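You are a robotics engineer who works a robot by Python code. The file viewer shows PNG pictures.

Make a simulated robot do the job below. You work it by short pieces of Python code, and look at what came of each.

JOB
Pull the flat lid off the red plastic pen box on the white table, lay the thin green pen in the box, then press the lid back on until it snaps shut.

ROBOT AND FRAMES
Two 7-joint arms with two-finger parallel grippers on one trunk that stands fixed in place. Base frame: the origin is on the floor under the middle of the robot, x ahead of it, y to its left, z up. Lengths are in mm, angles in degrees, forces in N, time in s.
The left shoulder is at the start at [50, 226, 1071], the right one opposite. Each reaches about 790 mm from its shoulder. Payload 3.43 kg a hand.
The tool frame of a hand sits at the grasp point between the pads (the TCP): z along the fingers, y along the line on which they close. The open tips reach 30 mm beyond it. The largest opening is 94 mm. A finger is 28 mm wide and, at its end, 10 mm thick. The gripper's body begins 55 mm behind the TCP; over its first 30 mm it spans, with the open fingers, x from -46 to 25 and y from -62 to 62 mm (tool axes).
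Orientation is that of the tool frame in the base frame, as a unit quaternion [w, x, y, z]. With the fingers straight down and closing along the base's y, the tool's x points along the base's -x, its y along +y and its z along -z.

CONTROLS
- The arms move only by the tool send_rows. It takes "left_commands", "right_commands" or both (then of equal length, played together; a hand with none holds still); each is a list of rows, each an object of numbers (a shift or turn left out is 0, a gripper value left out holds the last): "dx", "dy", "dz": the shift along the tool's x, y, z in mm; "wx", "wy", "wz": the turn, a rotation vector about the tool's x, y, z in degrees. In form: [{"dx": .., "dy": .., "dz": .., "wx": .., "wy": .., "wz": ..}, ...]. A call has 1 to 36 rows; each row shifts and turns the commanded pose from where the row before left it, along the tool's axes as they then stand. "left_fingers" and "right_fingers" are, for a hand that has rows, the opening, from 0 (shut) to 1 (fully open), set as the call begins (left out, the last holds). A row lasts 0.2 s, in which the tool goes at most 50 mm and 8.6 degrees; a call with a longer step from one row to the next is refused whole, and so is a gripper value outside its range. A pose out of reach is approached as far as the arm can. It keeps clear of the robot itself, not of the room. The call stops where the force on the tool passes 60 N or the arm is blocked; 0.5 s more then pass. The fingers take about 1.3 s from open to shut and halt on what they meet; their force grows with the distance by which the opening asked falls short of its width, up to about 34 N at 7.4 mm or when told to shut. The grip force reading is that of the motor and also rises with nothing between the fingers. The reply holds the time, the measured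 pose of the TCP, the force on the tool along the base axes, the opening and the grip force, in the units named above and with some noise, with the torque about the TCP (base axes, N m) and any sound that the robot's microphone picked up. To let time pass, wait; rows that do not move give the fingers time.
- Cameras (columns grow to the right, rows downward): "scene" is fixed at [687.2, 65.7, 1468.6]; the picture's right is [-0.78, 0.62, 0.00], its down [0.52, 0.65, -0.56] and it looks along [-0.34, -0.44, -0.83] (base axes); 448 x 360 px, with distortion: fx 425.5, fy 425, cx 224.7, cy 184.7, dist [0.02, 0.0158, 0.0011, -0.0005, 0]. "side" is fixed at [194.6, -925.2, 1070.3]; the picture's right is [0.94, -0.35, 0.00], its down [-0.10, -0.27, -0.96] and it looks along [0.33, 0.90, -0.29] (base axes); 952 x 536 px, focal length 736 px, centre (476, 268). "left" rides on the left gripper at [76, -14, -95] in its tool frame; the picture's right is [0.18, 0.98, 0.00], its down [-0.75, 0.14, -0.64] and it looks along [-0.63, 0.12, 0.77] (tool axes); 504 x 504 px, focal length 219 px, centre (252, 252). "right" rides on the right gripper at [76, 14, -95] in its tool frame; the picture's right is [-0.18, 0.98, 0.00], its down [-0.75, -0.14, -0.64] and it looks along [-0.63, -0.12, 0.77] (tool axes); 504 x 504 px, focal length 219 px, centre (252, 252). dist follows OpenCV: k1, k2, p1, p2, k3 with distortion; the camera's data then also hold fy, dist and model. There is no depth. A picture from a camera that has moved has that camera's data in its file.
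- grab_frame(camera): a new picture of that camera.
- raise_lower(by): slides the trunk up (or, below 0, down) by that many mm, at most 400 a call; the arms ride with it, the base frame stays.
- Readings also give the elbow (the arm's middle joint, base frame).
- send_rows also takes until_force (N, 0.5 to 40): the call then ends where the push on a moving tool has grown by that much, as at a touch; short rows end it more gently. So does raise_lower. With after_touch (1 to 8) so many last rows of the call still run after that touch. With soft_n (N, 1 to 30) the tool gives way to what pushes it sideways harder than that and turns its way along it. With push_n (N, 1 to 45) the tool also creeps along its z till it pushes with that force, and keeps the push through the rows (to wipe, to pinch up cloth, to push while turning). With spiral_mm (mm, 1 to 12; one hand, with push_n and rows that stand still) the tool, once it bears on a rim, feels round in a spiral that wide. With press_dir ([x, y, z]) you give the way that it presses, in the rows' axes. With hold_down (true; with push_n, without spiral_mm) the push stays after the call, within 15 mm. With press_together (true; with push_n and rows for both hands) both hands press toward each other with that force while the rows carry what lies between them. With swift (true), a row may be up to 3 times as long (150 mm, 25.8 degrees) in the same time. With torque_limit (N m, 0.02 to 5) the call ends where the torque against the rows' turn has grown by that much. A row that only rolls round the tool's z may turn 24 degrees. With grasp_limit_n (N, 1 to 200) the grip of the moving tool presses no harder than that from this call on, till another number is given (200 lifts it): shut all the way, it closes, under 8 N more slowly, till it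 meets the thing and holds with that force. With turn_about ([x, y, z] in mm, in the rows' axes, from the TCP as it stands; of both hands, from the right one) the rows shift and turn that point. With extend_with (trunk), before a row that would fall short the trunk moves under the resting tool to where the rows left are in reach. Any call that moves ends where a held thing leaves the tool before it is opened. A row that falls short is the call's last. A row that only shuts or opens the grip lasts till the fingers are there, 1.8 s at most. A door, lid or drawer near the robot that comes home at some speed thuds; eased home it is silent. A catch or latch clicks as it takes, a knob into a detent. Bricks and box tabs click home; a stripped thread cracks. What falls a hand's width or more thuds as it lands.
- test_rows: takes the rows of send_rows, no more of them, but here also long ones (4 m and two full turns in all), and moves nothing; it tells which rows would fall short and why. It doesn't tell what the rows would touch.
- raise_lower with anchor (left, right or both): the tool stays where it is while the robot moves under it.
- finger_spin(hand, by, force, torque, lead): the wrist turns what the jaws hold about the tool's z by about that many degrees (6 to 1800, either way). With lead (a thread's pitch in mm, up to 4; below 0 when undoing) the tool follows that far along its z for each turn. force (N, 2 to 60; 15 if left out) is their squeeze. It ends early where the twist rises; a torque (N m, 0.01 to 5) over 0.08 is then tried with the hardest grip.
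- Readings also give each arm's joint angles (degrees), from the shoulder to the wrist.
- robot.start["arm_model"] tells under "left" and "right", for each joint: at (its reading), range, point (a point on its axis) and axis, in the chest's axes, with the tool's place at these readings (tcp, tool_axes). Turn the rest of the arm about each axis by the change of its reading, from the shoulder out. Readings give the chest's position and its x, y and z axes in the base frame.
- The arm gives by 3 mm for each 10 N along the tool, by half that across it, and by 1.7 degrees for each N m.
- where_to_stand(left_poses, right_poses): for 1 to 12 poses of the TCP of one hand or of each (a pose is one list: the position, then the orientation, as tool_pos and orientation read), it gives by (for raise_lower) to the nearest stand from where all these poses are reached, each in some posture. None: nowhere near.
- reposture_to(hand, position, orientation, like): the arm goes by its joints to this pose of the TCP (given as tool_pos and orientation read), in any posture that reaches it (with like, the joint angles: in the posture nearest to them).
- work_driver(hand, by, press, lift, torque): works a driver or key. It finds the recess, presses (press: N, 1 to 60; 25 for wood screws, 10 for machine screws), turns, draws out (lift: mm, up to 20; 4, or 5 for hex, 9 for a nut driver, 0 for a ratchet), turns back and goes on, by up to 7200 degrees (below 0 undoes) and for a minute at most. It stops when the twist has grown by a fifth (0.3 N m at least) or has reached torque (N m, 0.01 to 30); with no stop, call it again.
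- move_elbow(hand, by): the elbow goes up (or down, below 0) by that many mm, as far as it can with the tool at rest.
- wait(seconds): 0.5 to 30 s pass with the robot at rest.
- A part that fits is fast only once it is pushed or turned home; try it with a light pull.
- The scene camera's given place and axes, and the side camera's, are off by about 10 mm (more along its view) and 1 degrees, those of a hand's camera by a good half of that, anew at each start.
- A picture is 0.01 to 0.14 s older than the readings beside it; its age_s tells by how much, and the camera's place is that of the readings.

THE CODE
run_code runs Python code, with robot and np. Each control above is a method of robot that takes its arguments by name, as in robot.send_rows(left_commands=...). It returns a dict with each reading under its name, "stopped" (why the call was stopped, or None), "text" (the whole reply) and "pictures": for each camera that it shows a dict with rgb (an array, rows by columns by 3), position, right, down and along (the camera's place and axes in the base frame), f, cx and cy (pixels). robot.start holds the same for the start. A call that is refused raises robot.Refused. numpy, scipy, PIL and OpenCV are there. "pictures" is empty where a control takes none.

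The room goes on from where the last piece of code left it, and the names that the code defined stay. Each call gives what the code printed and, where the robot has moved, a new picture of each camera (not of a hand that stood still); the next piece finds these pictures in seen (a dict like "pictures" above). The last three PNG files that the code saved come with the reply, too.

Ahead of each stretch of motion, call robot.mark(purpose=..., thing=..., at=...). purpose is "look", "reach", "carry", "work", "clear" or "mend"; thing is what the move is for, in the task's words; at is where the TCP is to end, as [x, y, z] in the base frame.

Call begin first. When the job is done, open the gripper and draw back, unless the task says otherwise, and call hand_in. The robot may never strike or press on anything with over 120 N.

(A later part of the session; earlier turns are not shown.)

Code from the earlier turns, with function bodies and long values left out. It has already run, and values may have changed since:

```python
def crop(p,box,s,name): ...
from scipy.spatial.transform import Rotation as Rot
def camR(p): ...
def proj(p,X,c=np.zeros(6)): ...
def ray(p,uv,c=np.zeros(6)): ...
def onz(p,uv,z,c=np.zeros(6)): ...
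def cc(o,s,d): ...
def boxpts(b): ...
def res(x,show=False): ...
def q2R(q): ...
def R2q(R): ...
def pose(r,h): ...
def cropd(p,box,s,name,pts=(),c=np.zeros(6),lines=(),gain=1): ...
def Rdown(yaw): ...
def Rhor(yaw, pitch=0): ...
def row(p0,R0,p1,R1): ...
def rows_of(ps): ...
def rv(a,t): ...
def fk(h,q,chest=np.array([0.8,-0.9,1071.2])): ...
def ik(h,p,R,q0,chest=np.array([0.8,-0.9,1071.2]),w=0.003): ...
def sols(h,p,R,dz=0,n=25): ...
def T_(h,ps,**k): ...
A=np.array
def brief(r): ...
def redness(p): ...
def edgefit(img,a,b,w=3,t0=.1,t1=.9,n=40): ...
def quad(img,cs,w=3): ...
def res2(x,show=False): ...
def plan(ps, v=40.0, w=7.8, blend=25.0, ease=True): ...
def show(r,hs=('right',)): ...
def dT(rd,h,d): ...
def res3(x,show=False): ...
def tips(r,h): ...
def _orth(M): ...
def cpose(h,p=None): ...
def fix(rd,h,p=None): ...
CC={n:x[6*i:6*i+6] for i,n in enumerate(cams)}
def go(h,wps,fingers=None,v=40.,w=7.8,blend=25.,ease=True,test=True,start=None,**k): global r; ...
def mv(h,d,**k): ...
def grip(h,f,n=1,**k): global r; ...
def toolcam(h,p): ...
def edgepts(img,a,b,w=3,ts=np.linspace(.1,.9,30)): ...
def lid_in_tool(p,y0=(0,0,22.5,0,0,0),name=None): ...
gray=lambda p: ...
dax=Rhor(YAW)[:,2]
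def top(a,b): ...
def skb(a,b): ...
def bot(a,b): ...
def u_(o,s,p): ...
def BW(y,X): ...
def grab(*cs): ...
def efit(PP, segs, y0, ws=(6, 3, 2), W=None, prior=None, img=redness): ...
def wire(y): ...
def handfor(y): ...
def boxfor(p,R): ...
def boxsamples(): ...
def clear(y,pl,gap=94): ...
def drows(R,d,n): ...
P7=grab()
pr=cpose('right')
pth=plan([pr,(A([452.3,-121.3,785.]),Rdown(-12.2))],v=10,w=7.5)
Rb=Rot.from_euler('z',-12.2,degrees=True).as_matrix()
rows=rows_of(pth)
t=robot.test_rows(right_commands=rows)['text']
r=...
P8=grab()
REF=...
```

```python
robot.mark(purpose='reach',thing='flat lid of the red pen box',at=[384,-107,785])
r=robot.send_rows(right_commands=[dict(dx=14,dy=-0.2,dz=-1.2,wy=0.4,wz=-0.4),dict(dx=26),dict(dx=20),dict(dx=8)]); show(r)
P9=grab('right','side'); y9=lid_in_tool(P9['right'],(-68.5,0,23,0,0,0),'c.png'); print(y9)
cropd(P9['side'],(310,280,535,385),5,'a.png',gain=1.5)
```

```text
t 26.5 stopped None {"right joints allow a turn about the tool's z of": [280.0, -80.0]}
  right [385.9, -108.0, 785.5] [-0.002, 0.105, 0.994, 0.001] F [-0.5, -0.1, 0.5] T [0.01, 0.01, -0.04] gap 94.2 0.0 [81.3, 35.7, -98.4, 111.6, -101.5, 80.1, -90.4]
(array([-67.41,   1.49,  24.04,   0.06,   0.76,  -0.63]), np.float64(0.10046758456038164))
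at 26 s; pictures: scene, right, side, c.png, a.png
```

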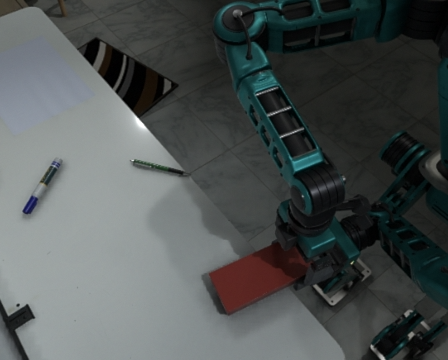

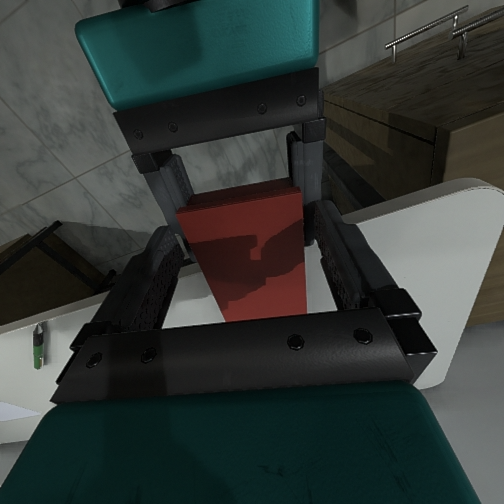

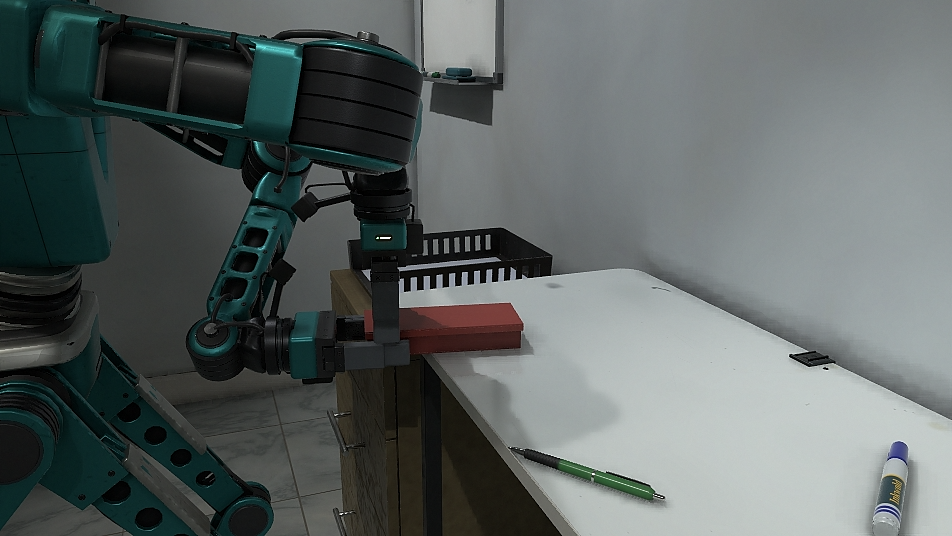

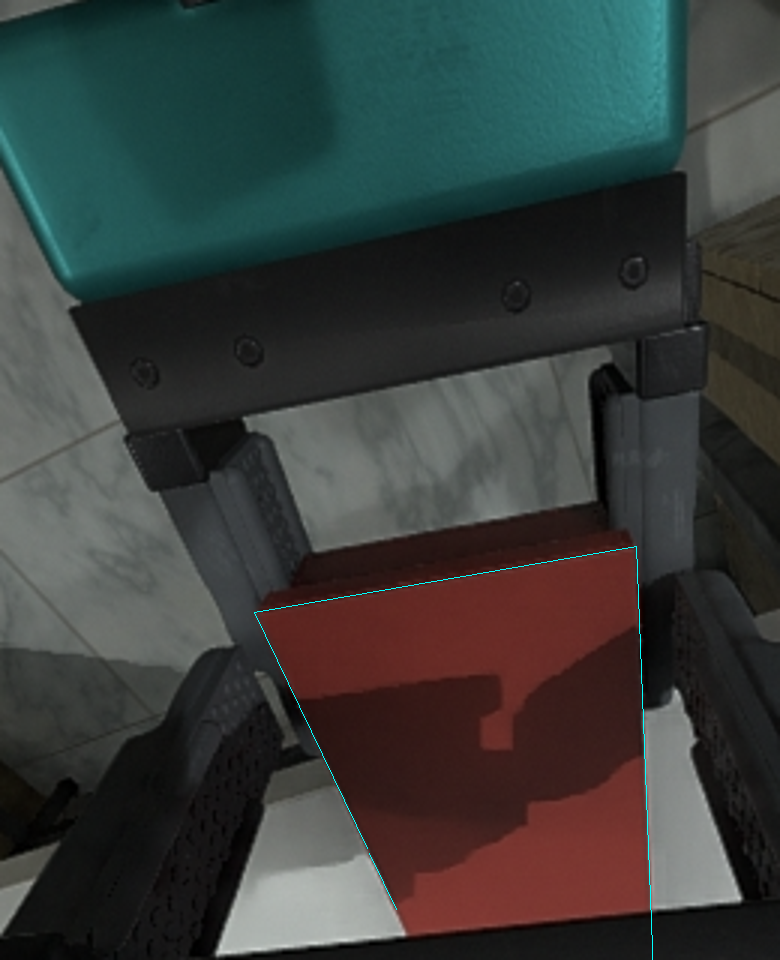

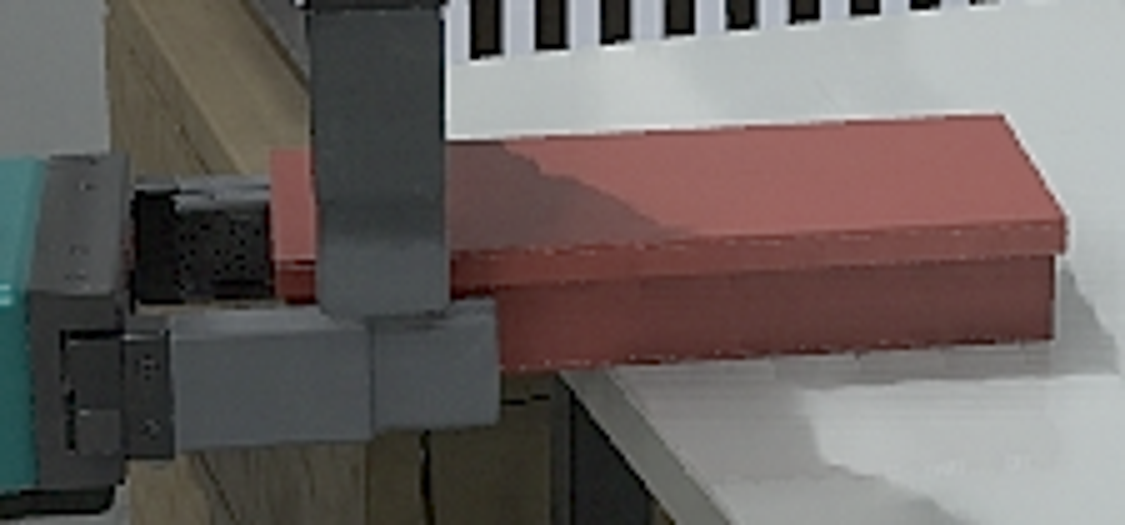

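```python
r=robot.send_rows(right_commands=[dict(dy=0.6,dz=0.6)]+[{}]*3,right_fingers=0); show(r,('left','right'))
if 75<r['right_finger_gap']<78 and r['right_finger_force']>25:
    robot.mark(purpose='work',thing='flat lid, pull it off the box',at=[386,-108,807])
    r=robot.send_rows(right_commands=[dict(dz=-2.2)]*10,until_force=35); show(r,('left','right'))
P10=grab(); print(lid_in_tool(P10['right'],(-67.5,0,23,0,0,0)))
cropd(P10['side'],(310,260,535,385),5,'a.png',gain=1.5)
cropd(P10['left'],(110,60,400,320),3,'b.png',gain=1.6)
```

```text
t 28.2 stopped None {"right joints allow a turn about the tool's z of": [280.0, -80.0]}
  left [380.8, -106.8, 736.3] [0.077, 0.704, -0.073, 0.702] F [0.7, 0.6, 0.0] T [-0.02, 0.0, 0.03] gap 74.9 34.3 [61.0, -13.2, -135.3, 85.0, -20.6, -104.5, -52.7]
  right [386.0, -107.3, 784.9] [-0.002, 0.103, 0.995, 0.0] F [-0.1, -1.5, 0.1] T [-0.02, -0.05, 0.01] gap 75.9 33.4 [81.3, 35.5, -98.4, 111.5, -101.4, 80.2, -90.7]
t 30.7 stopped None {"right joints allow a turn about the tool's z of": [270.0, -80.0], 'heard': 'pop'}
  left [380.6, -107.0, 736.3] [0.076, 0.704, -0.073, 0.703] F [0.2, 0.4, 0.3] T [-0.03, 0.01, -0.01] gap 74.9 34.1 [61.0, -13.2, -135.3, 85.0, -20.6, -104.6, -52.7]
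  right [386.5, -106.8, 805.4] [-0.002, 0.103, 0.995, 0.0] F [0.6, 0.0, -0.2] T [0.01, -0.03, 0.02] gap 75.9 34.0 [83.3, 35.9, -96.8, 112.7, -99.0, 82.2, -90.5]
(array([-67.77,   0.44,  24.02,   0.01,   0.45,  -0.34]), np.float64(0.13518815609743717))
at 31 s; pictures: scene, right, left, side, a.png, b.png
```

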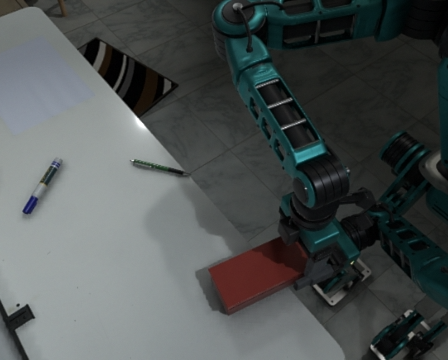

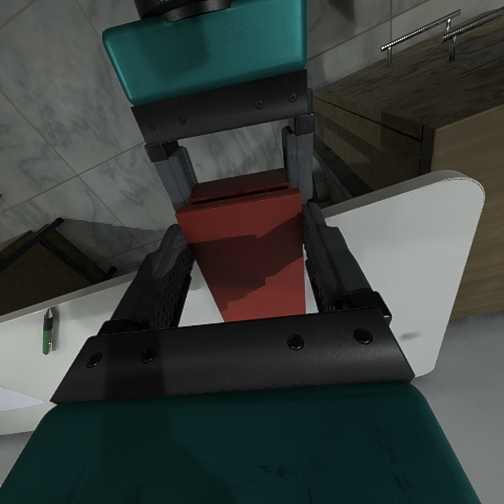

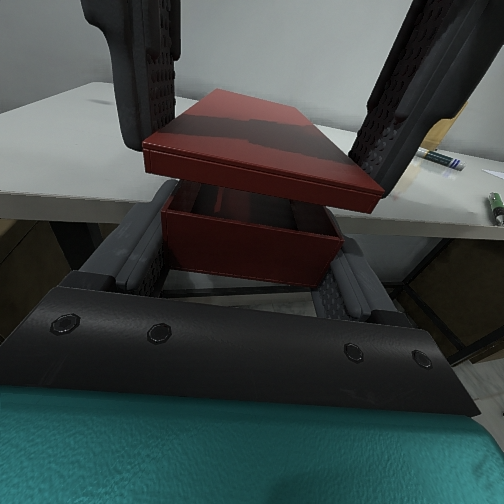

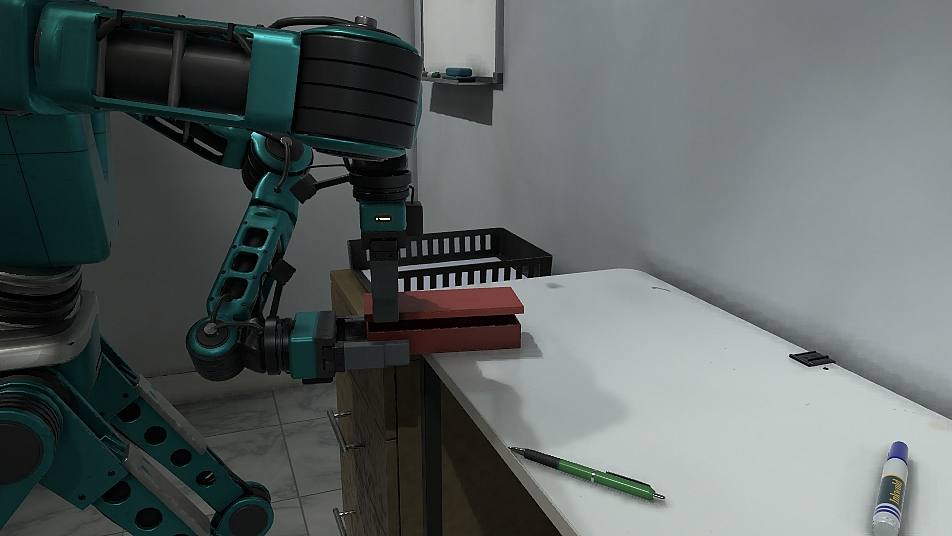

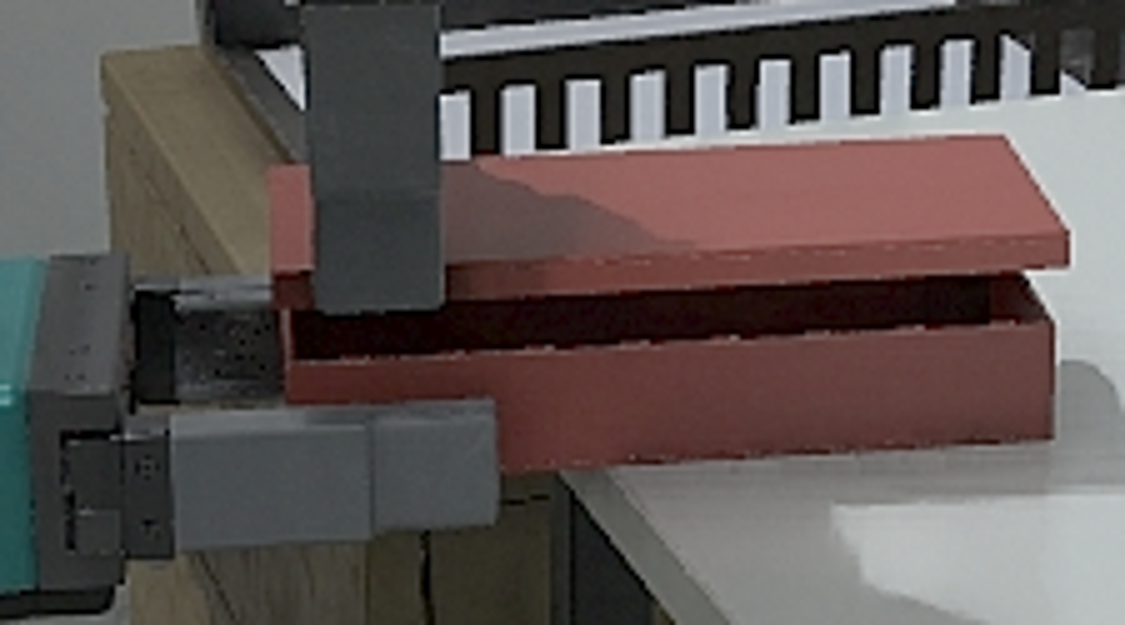

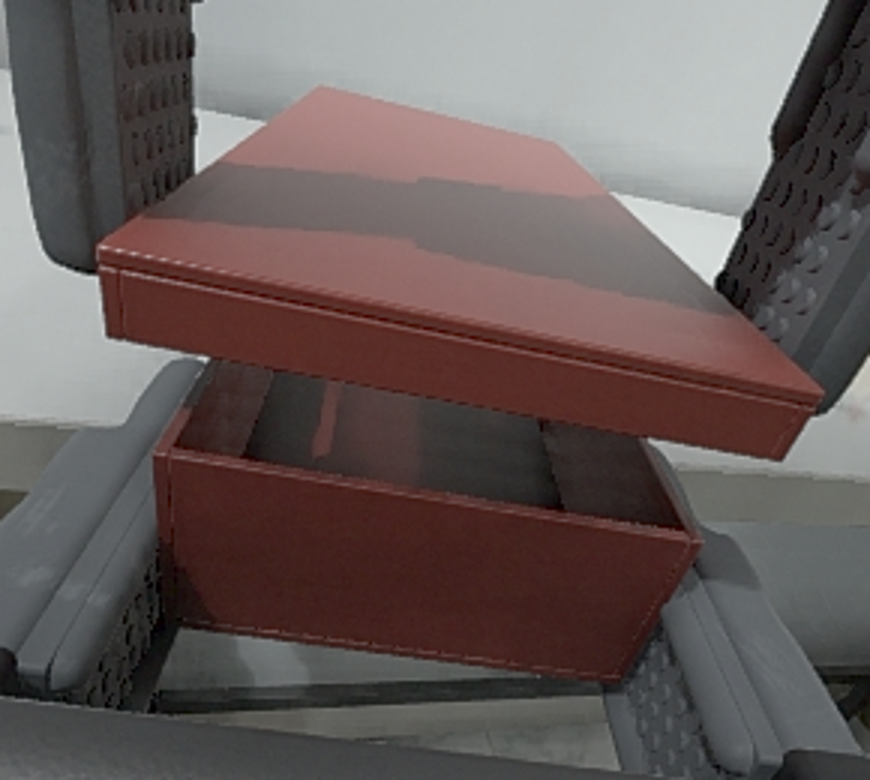

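```python
REF['off']=(pose(r,'right'),cpose('right',P10['right']))
robot.mark(purpose='carry',thing='flat lid, onto the table',at=[474,-261,761])
go('right',[(A([466,-247,808.]),Rdown(-12)),(A([474,-261,767.]),Rdown(-12))],v=35,blend=25)
mv('right',[0,0,-9],v=1.5,ease=False,until_force=2.5)
P11=grab(); print(lid_in_tool(P11['right'],(-67.5,0,23,0,0,0)),cpose('right',P11['right'])[0])
cropd(P11['side'],(400,300,680,440),4,'a.png',gain=1.5)
```

```text
8 rows
t 32.6 stopped None {"right joints allow a turn about the tool's z of": [290.0, -40.0]}
  right [472.5, -260.6, 764.6] [0.0, 0.106, 0.994, -0.002] F [-0.2, 0.5, 0.5] T [0.01, -0.02, -0.03] gap 75.9 33.6 [79.8, 49.9, -97.6, 92.9, -97.6, 75.1, -123.4]
6 rows
t 34.1 stopped stopped in row 5 (right hand): the force on the tool changed by as much as was asked; the commanded pose now lies on the row's line, as far along as the tool got {"right joints allow a turn about the tool's z of": [300.0, -40.0], 'stopped in row 5 (right hand)': "the force on the tool changed by as much as was asked; the commanded pose now lies on the row's line, as far along as the tool got"}
  right [473.2, -261.6, 761.8] [0.0, 0.106, 0.994, -0.002] F [0.1, 0.2, -0.3] T [0.05, 0.03, -0.03] gap 75.9 33.9 [79.3, 49.6, -97.6, 92.4, -97.8, 74.7, -123.4]
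(array([-67.39,   0.39,  23.38,  -0.22,   0.06,  -0.41]), np.float64(0.1118321892609152)) [ 473.94 -260.91  761.92]
at 34 s; pictures: scene, right, side, a.png
```

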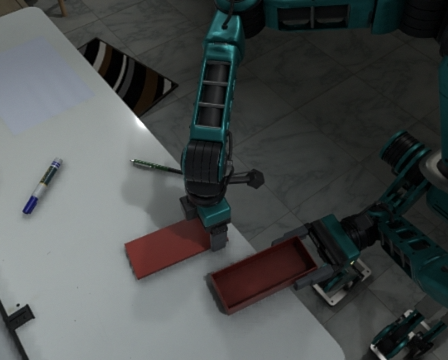

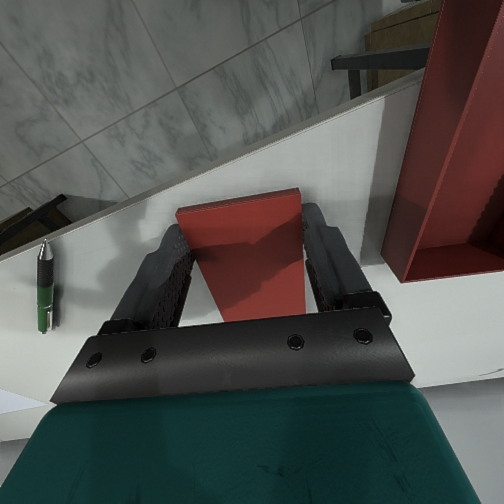

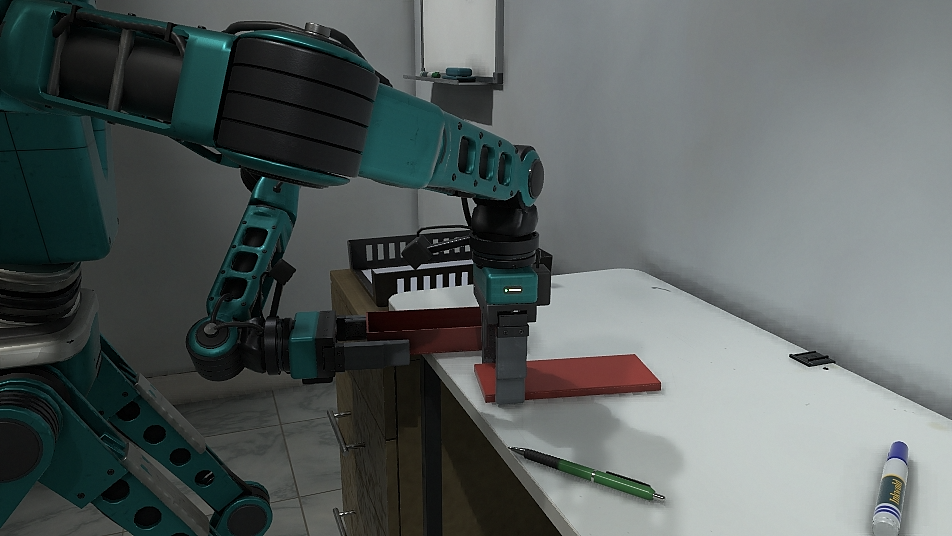

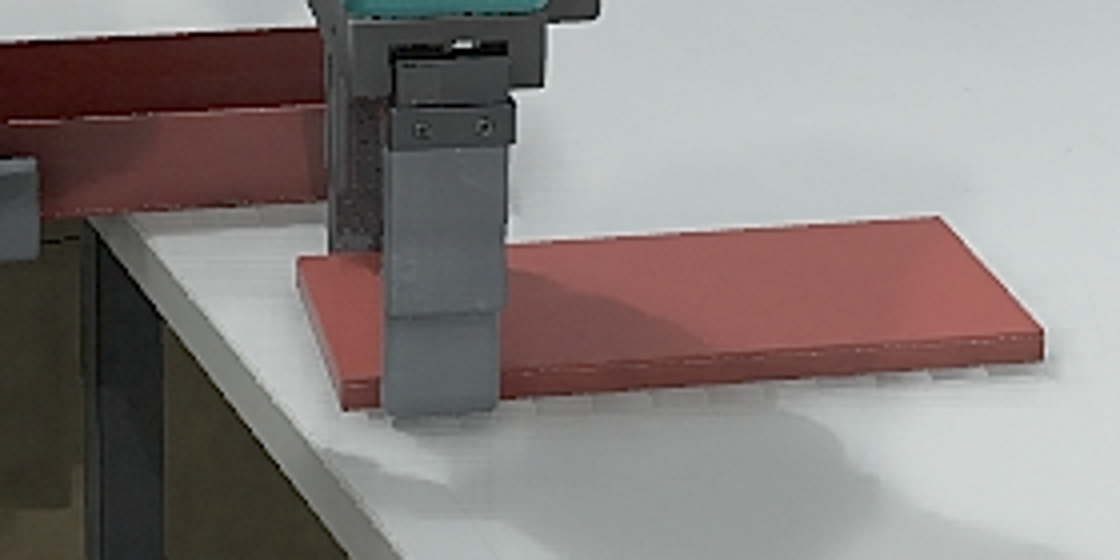

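```python
LIDP=(A([473.6,-261.2,761.8])+67.4*dax)
print(onz(P11['right'],(46,239),735,CC['right']),onz(P11['right'],(43,334),735,CC['right']))
robot.mark(purpose='clear',thing='flat lid',at=[474,-261,785])
r=robot.send_rows(right_commands=[{},{},dict(dz=-8),dict(dz=-16)],right_fingers=0.92); show(r)
robot.mark(purpose='reach',thing='thin green pen',at=[469,-446,762])
go('right',[(A([469,-430,800.]),Rdown(-53.4)),(A([469,-446,780.]),Rdown(-53.4))],fingers=0.38,v=38,blend=20)
P12=grab('right','side')
cropd(P12['right'],(170,50,350,330),4,'a.png',gain=1.3)
```

```text
[ 426.44 -388.53  735.  ] [ 511.62 -506.7   735.  ]
t 35.5 stopped None {"right joints allow a turn about the tool's z of": [290.0, -50.0]}
  right [472.8, -260.7, 785.5] [0.0, 0.106, 0.994, -0.002] F [-0.1, 0.9, -0.5] T [-0.02, -0.01, -0.02] gap 86.8 0.1 [81.6, 50.7, -96.5, 94.4, -96.5, 77.5, -123.0]
8 rows
t 37.6 stopped None {"right joints allow a turn about the tool's z of": [280.0, -60.0]}
  right [470.2, -445.7, 779.9] [-0.002, 0.449, 0.894, -0.002] F [0.3, 0.1, 0.3] T [-0.04, 0.02, 0.01] gap 35.3 0.1 [78.2, 65.8, -93.1, 79.2, -92.1, 75.8, -112.8]
at 38 s; pictures: scene, right, side, a.png
```

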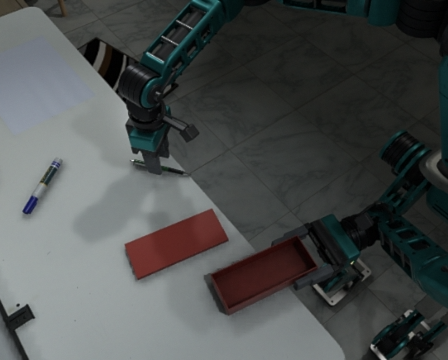

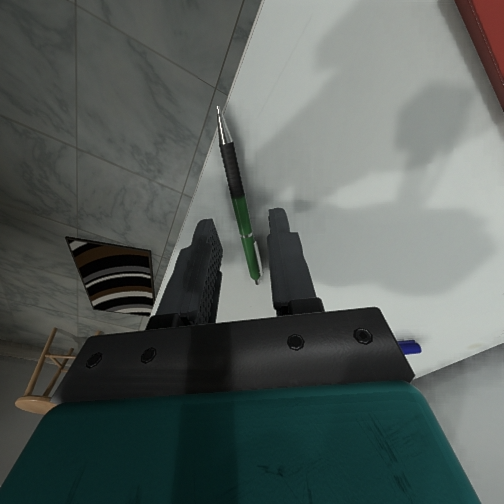

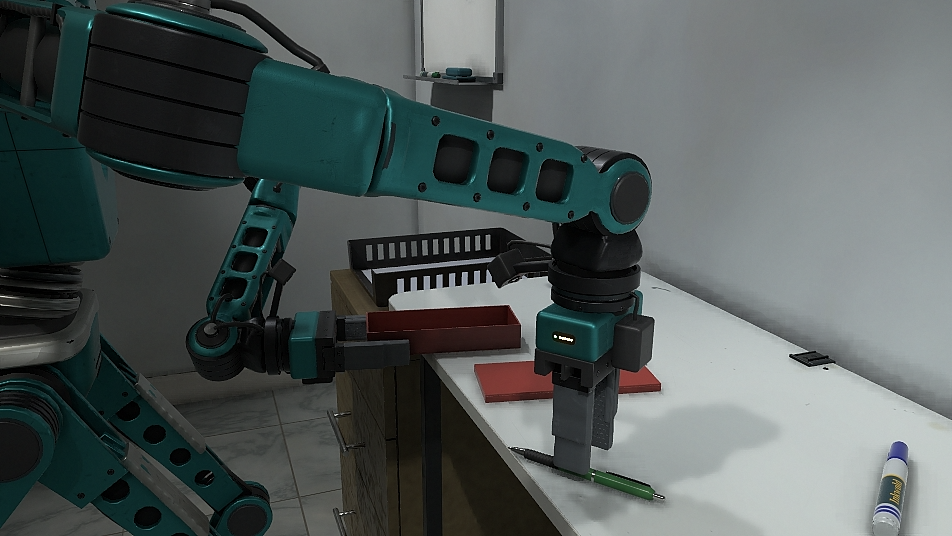

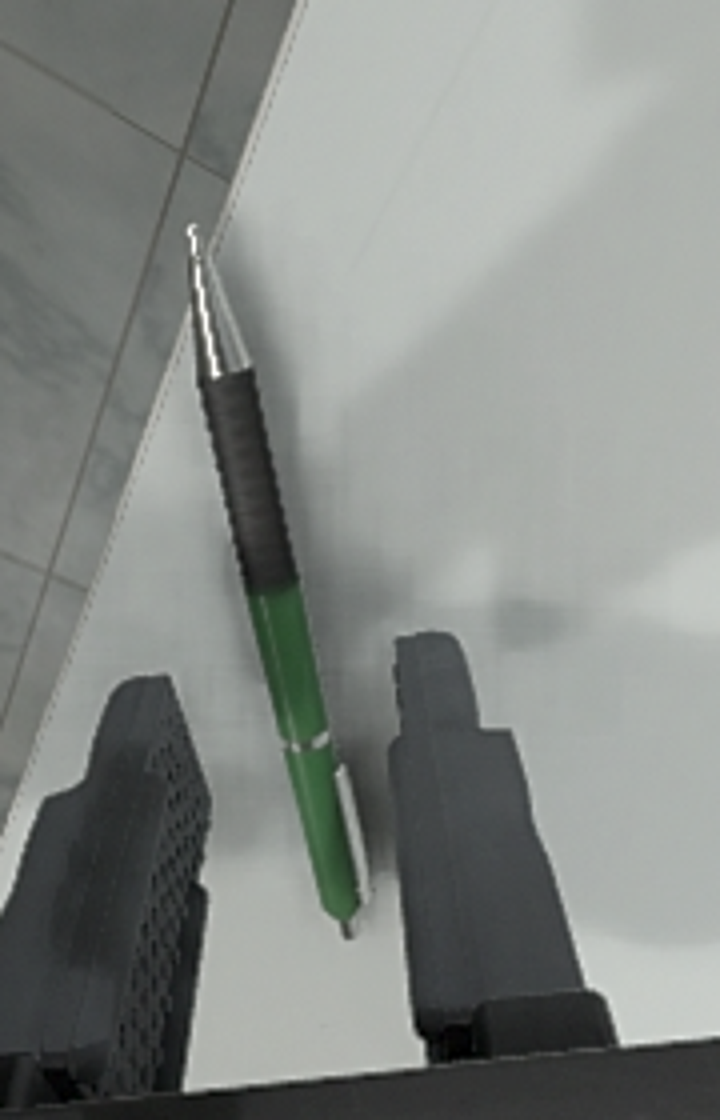

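```python
tc=toolcam('right',P12['right'])
pts={k:onz(tc,u_((170,50),4,uv),45,CC['right']) for k,uv in dict(tip=(192,224),grn=(272,588),ring=(306,741),btn=(350,938),l=(283,742),r=(329,736)).items()}; print(pts)
ax=pts['tip']-pts['btn']; ang=np.degrees(np.arctan2(ax[1],ax[0])); mid=(pts['tip']+pts['btn'])/2; print(ang,mid)
if abs(ang)<4 and abs(mid[1])<5:
    r=robot.send_rows(right_commands=[dict(dy=float(mid[1]),dx=float(np.clip(mid[0],-3,3)),dz=8,wz=float(ang)),dict(dz=6),dict(dz=2.8),dict(dz=1.4)],until_force=5); show(r)
    grip('right',0,grasp_limit_n=15)
P13=grab('right','side')
cropd(P13['side'],(495,415,685,520),6,'a.png',gain=1.4)
```

```text
{'tip': array([71.56, -0.39, 45.  ]), 'grn': array([18.64, -0.99, 45.  ]), 'ring': array([-13.92,  -1.29,  45.  ]), 'btn': array([-71.82,  -1.76,  45.  ]), 'l': array([-13.37,  -5.75,  45.  ]), 'r': array([-13.53,   3.33,  45.  ])}
0.5445914083656125 [-0.13 -1.08 45.  ]
t 38.8 stopped None {"right joints allow a turn about the tool's z of": [280.0, -60.0]}
  right [468.4, -446.7, 762.0] [-0.002, 0.452, 0.892, -0.001] F [-0.5, 0.3, -0.2] T [0.0, 0.02, 0.0] gap 35.3 0.1 [76.2, 65.0, -93.5, 78.0, -92.4, 73.4, -112.7]
t 40.8 stopped None {"right joints allow a turn about the tool's z of": [280.0, -60.0]}
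  right [468.7, -446.3, 762.0] [-0.002, 0.452, 0.892, -0.001] F [-0.2, -0.4, 1.0] T [0.01, 0.0, 0.02] gap 9.1 21.4 [76.2, 65.0, -93.4, 77.9, -92.4, 73.4, -112.7]
at 41 s; pictures: scene, right, side, a.png
```

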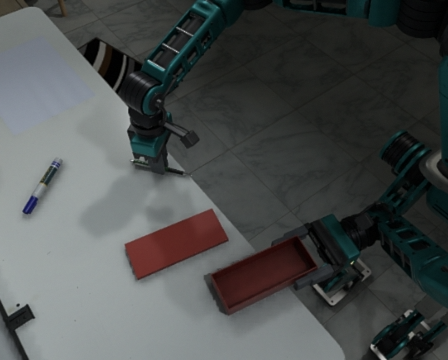

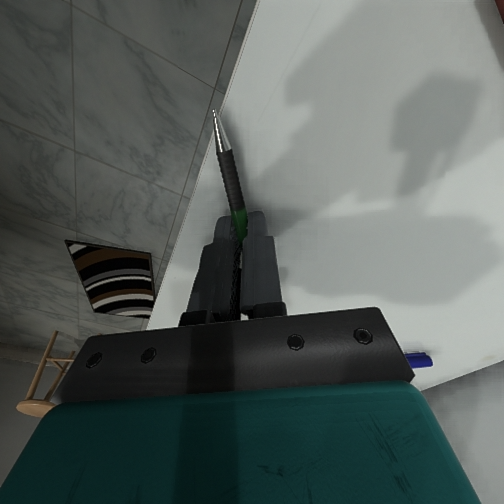

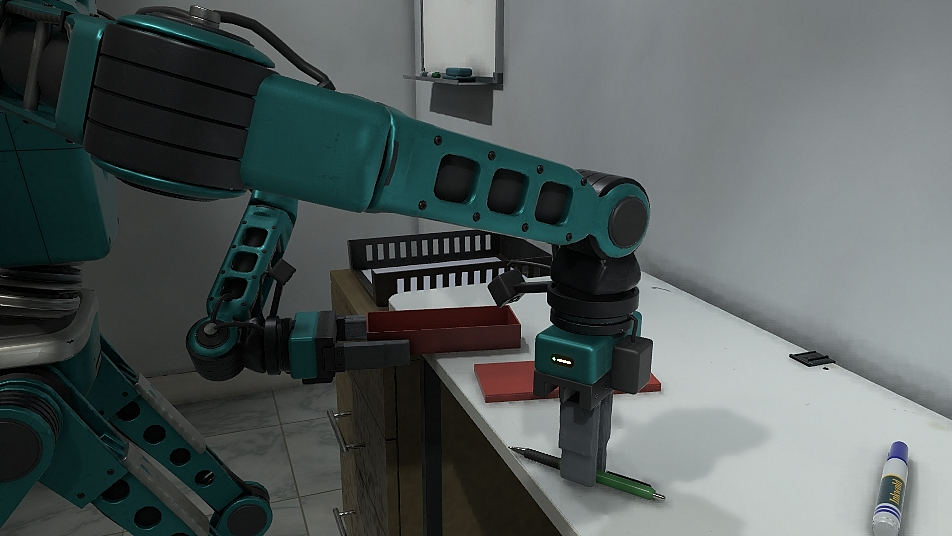

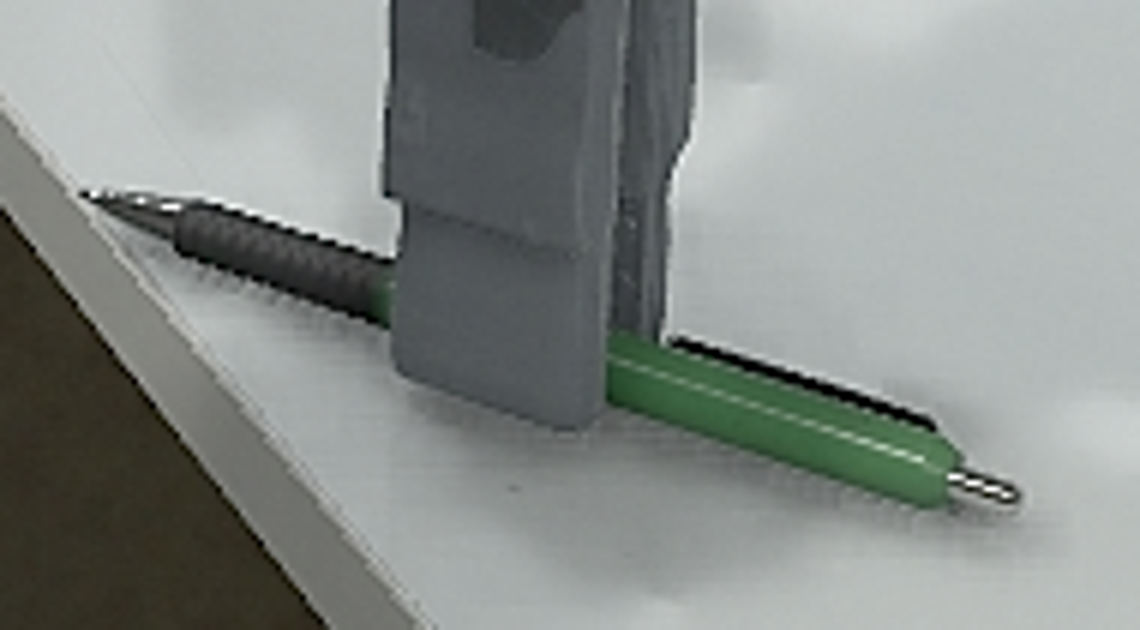

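```python
robot.mark(purpose='carry',thing='thin green pen, into the box',at=[452,-121,764])
go('right',[(A([468,-438,812.]),Rdown(-53)),(A([453,-135,820.]),Rdown(-12)),(A([452.5,-121.3,799.]),Rdown(-12))],v=40,blend=25)
P14=grab()
cropd(P14['side'],(310,260,535,385),5,'a.png',gain=1.5)
```

```text
11 rows
t 43.4 stopped None {"right joints allow a turn about the tool's z of": [280.0, -70.0]}
  right [451.7, -121.7, 795.3] [0.002, 0.105, 0.994, -0.003] F [0.7, -0.4, 0.2] T [0.01, -0.01, 0.01] gap 9.0 20.9 [81.6, 33.4, -95.1, 97.7, -98.7, 81.5, -102.6]
at 43 s; pictures: scene, right, side, a.png
```

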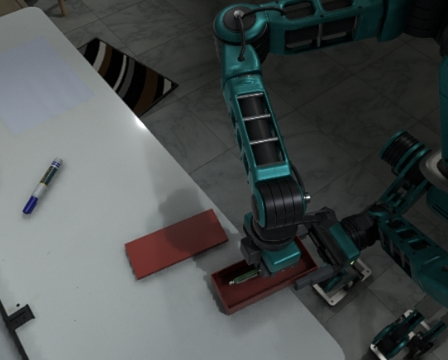

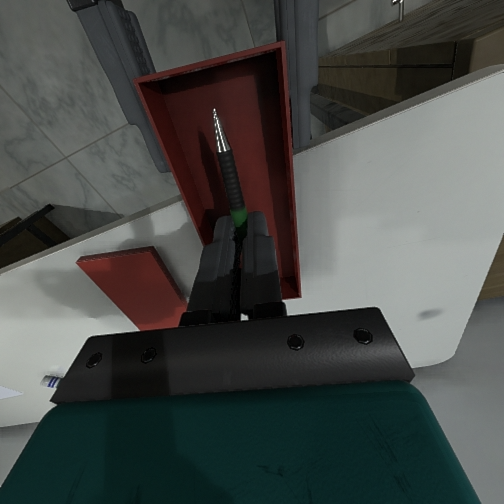

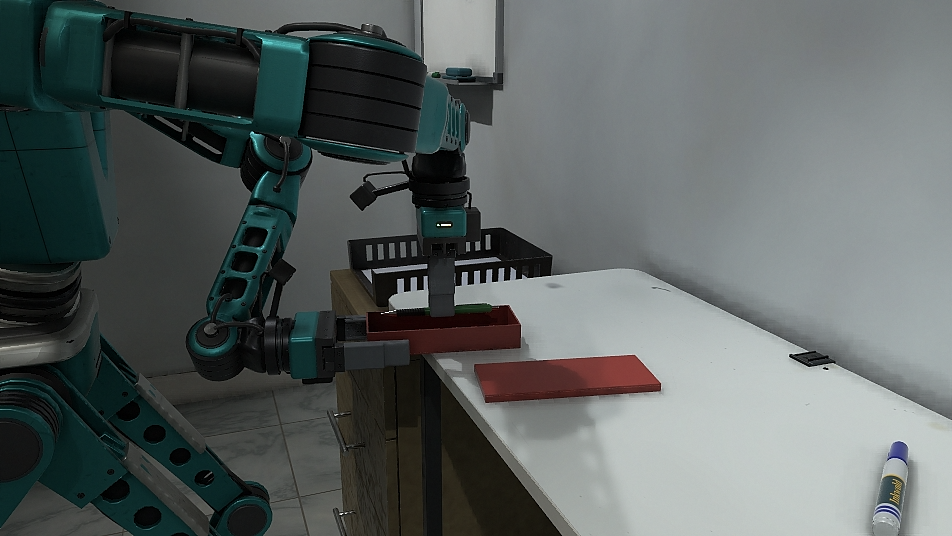

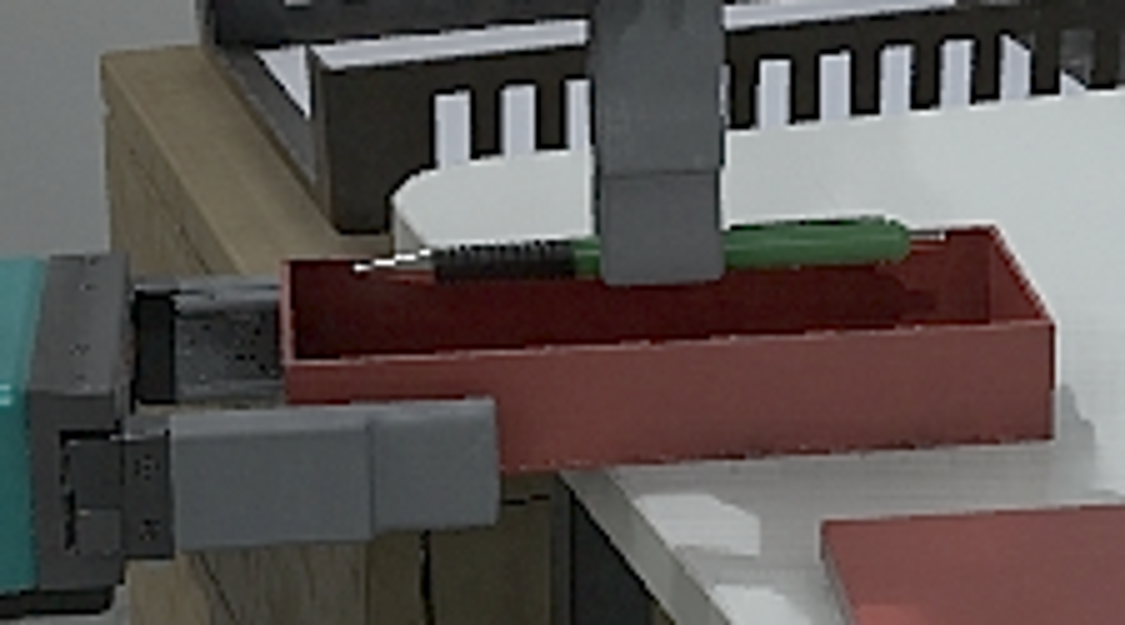

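```python
print(cpose('right',P14['right'])[0])
r=robot.send_rows(right_commands=[dict(dz=5.)]*5+[dict(dz=3.)]+[dict(dz=1.2)]*7,until_force=2.5); show(r,('left','right'))
print(cpose('right')[0])
```

```text
[ 452.04 -122.21  797.26]
t 46.5 stopped stopped in row 13 (right hand): the force on the tool changed by as much as was asked; the commanded pose now lies on the row's line, as far along as the tool got {"right joints allow a turn about the tool's z of": [280.0, -70.0], 'stopped in row 13 (right hand)': "the force on the tool changed by as much as was asked; the commanded pose now lies on the row's line, as far along as the tool got"}
  left [380.6, -107.0, 736.3] [0.075, 0.703, -0.074, 0.703] F [-0.2, -0.7, -0.2] T [-0.02, 0.0, 0.01] gap 74.9 33.8 [60.5, -13.3, -135.6, 84.2, -20.8, -104.3, -52.4]
  right [451.1, -123.3, 764.4] [0.001, 0.106, 0.994, -0.002] F [-0.2, -0.2, 0.1] T [-0.01, 0.02, -0.01] gap 9.0 20.9 [78.4, 32.6, -96.7, 95.5, -101.5, 78.3, -103.2]
[ 451.01 -123.56  764.87]
at 47 s; pictures: scene, right, side
```

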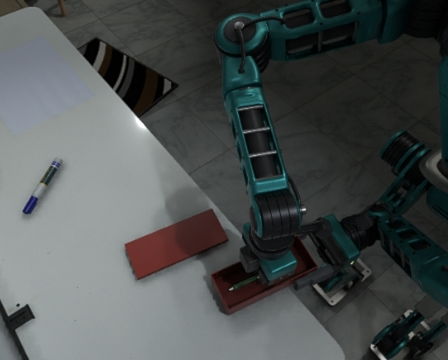

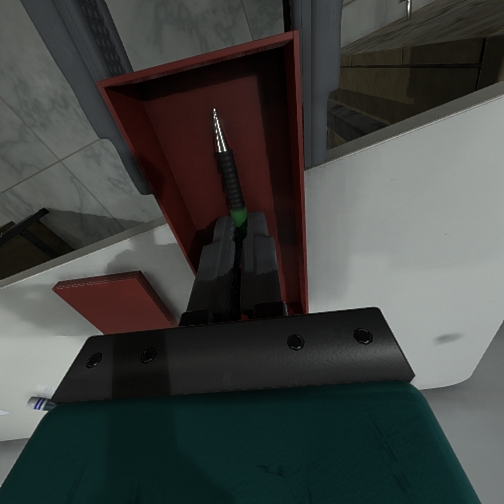

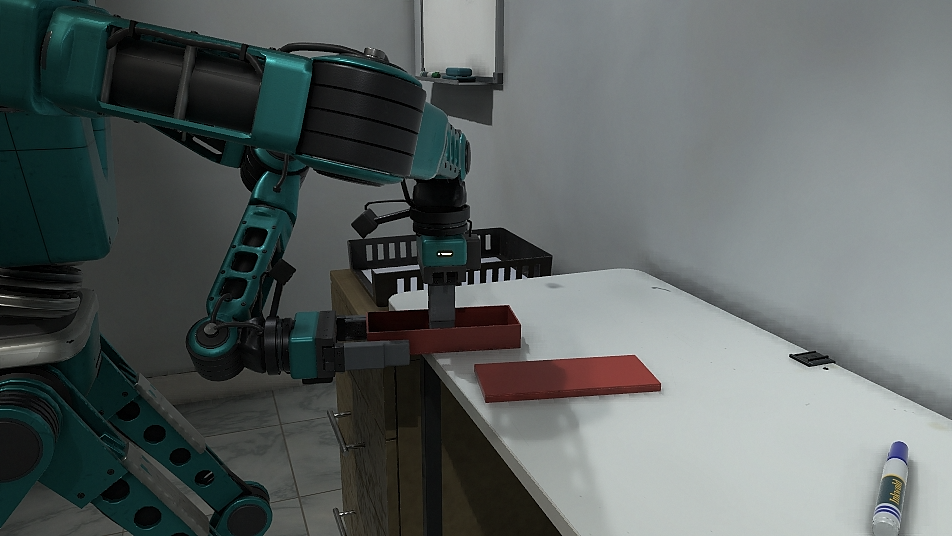

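```python
robot.mark(purpose='clear',thing='thin green pen',at=[451,-123,806])
r=robot.send_rows(right_commands=[{},{},dict(dz=-8),dict(dz=-17),dict(dz=-17)],right_fingers=0.21,grasp_limit_n=200); show(r)
P15=grab('right'); cropd(P15['right'],(100,20,350,330),3,'a.png',gain=1.4)
robot.mark(purpose='reach',thing='flat lid',at=LIDP.round().tolist())
go('right',[(A([532,-262,812.]),Rdown(-11.8)),(A([LIDP[0],LIDP[1],777.]),Rdown(-11.8))],fingers=1,v=35,blend=25)
P16=grab(); y16=lid_in_tool(P16['right'],(0,0,38,0,0,0),'b.png'); print(y16)
```

```text
t 48.4 stopped None {"right joints allow a turn about the tool's z of": [290.0, -70.0]}
  right [452.5, -123.6, 805.7] [0.001, 0.107, 0.994, -0.002] F [0.1, -0.6, 0.2] T [-0.01, -0.05, -0.02] gap 19.6 0.1 [82.3, 33.8, -94.3, 98.2, -97.9, 82.6, -102.6]
8 rows
t 50.4 stopped None {"right joints allow a turn about the tool's z of": [310.0, -30.0]}
  right [540.6, -275.1, 775.1] [0.001, 0.102, 0.995, -0.001] F [-0.9, -0.6, 0.1] T [0.04, -0.02, -0.01] gap 94.0 0.1 [79.2, 41.4, -92.9, 72.9, -95.1, 78.1, -135.9]
(array([ 0.35,  0.44, 37.78, -0.01,  0.36,  0.01]), np.float64(0.050958356679518896))
at 50 s; pictures: scene, right, side, a.png, b.png
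```

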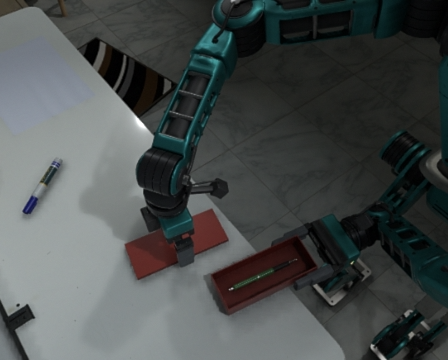

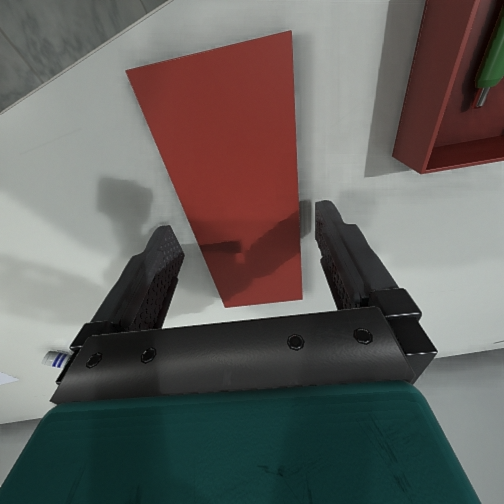

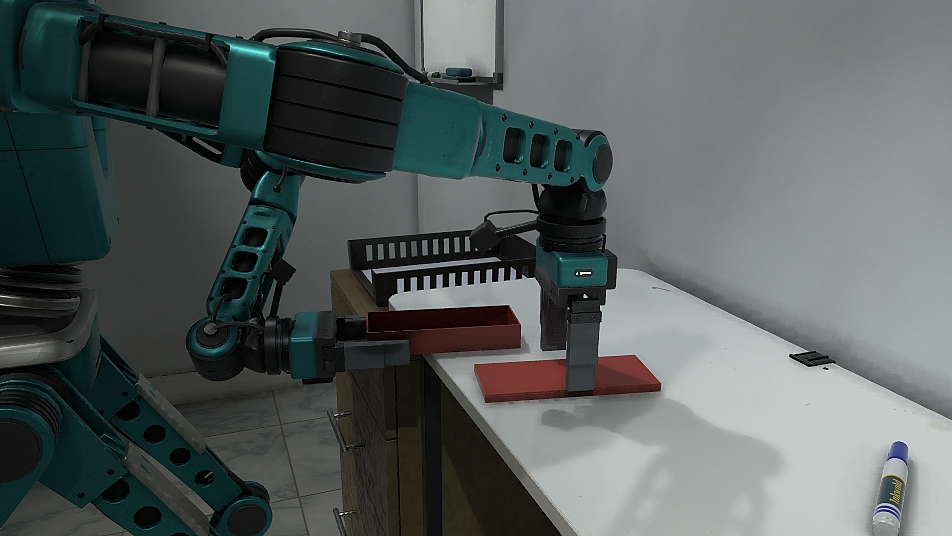

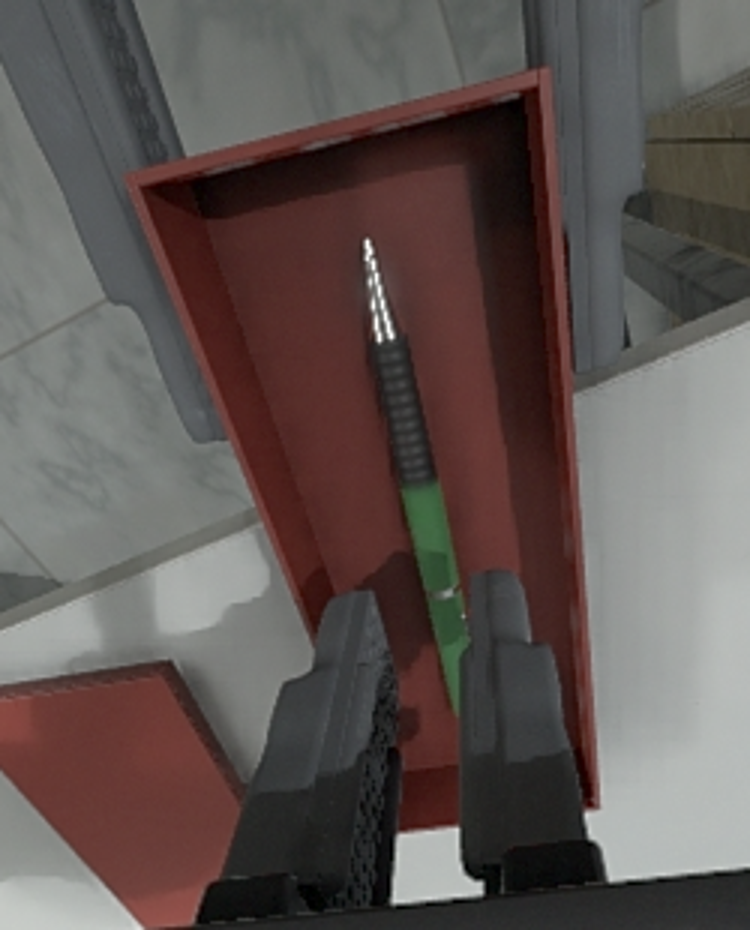

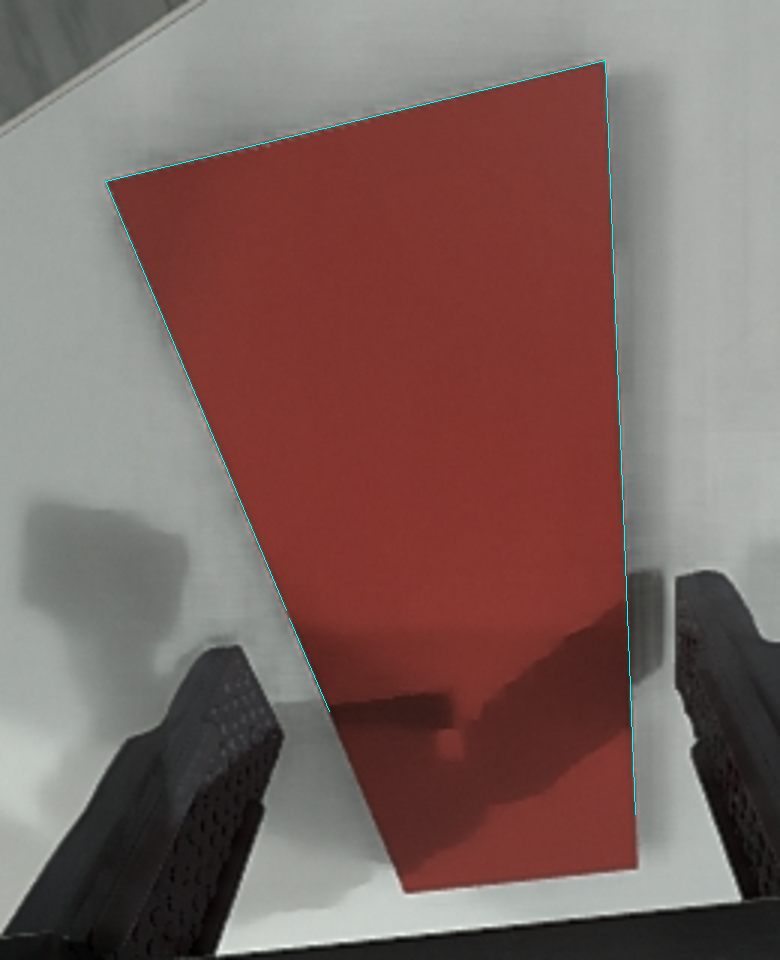

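```python
r=robot.send_rows(right_commands=[dict(dx=0.3,dy=0.35,dz=5),dict(dz=5),dict(dz=3.2),dict(dz=1.4)],until_force=5); show(r)
print(lid_in_tool(grab('right')['right'],(0,0,23.3,0,0,0)))
grip('right',0)
P17=grab(); print(lid_in_tool(P17['right'],(0,0,23.3,0,0,0)))
# has the box moved in the left camera since the reference?
for nm,PP in(('ref',P8),('off',P10),('now',P17)):
    im=redness(PP['left']); e=edgepts(im,(168,268.5),(319,286.5),3); e2=edgepts(im,(163.5,240),(165.5,264),3); e3=edgepts(redness(PP['side']),(440,351.5),(518,347.8),2.5); e4=edgepts(redness(PP['side']),(521,334),(521,346),2.5)
    print(nm,e.mean(0),e2.mean(0),e3.mean(0),e4.mean(0))
```

```text
t 51.7 stopped None {"right joints allow a turn about the tool's z of": [310.0, -30.0]}
  right [540.5, -275.4, 760.1] [0.001, 0.103, 0.995, -0.001] F [0.4, -0.8, -0.6] T [0.01, 0.0, 0.03] gap 94.0 0.1 [77.7, 40.8, -93.2, 71.9, -95.7, 76.5, -136.0]
(array([-0.35,  0.1 , 22.44, -0.03,  0.06, -0.01]), np.float64(0.05604732555909444))
t 52.8 stopped None {"right joints allow a turn about the tool's z of": [310.0, -30.0]}
  right [540.6, -275.4, 760.4] [0.001, 0.103, 0.995, -0.001] F [-0.7, -0.3, -0.2] T [-0.02, -0.05, 0.01] gap 75.9 34.1 [77.7, 40.8, -93.2, 72.0, -95.7, 76.5, -136.0]
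(array([-0.34, -0.01, 22.76, -0.04,  0.08, -0.01]), np.float64(0.06489220138940296))
ref [243.38 278.53] [163.7  252.07] [479.04 350.45] [520.76 340.  ]
off [243.38 278.5 ] [164.16 252.03] [479.04 350.48] [520.61 340.  ]
now [243.38 278.52] [164.34 252.01] [479.04 350.48] [520.75 340.  ]
at 53 s; pictures: scene, right, side
```

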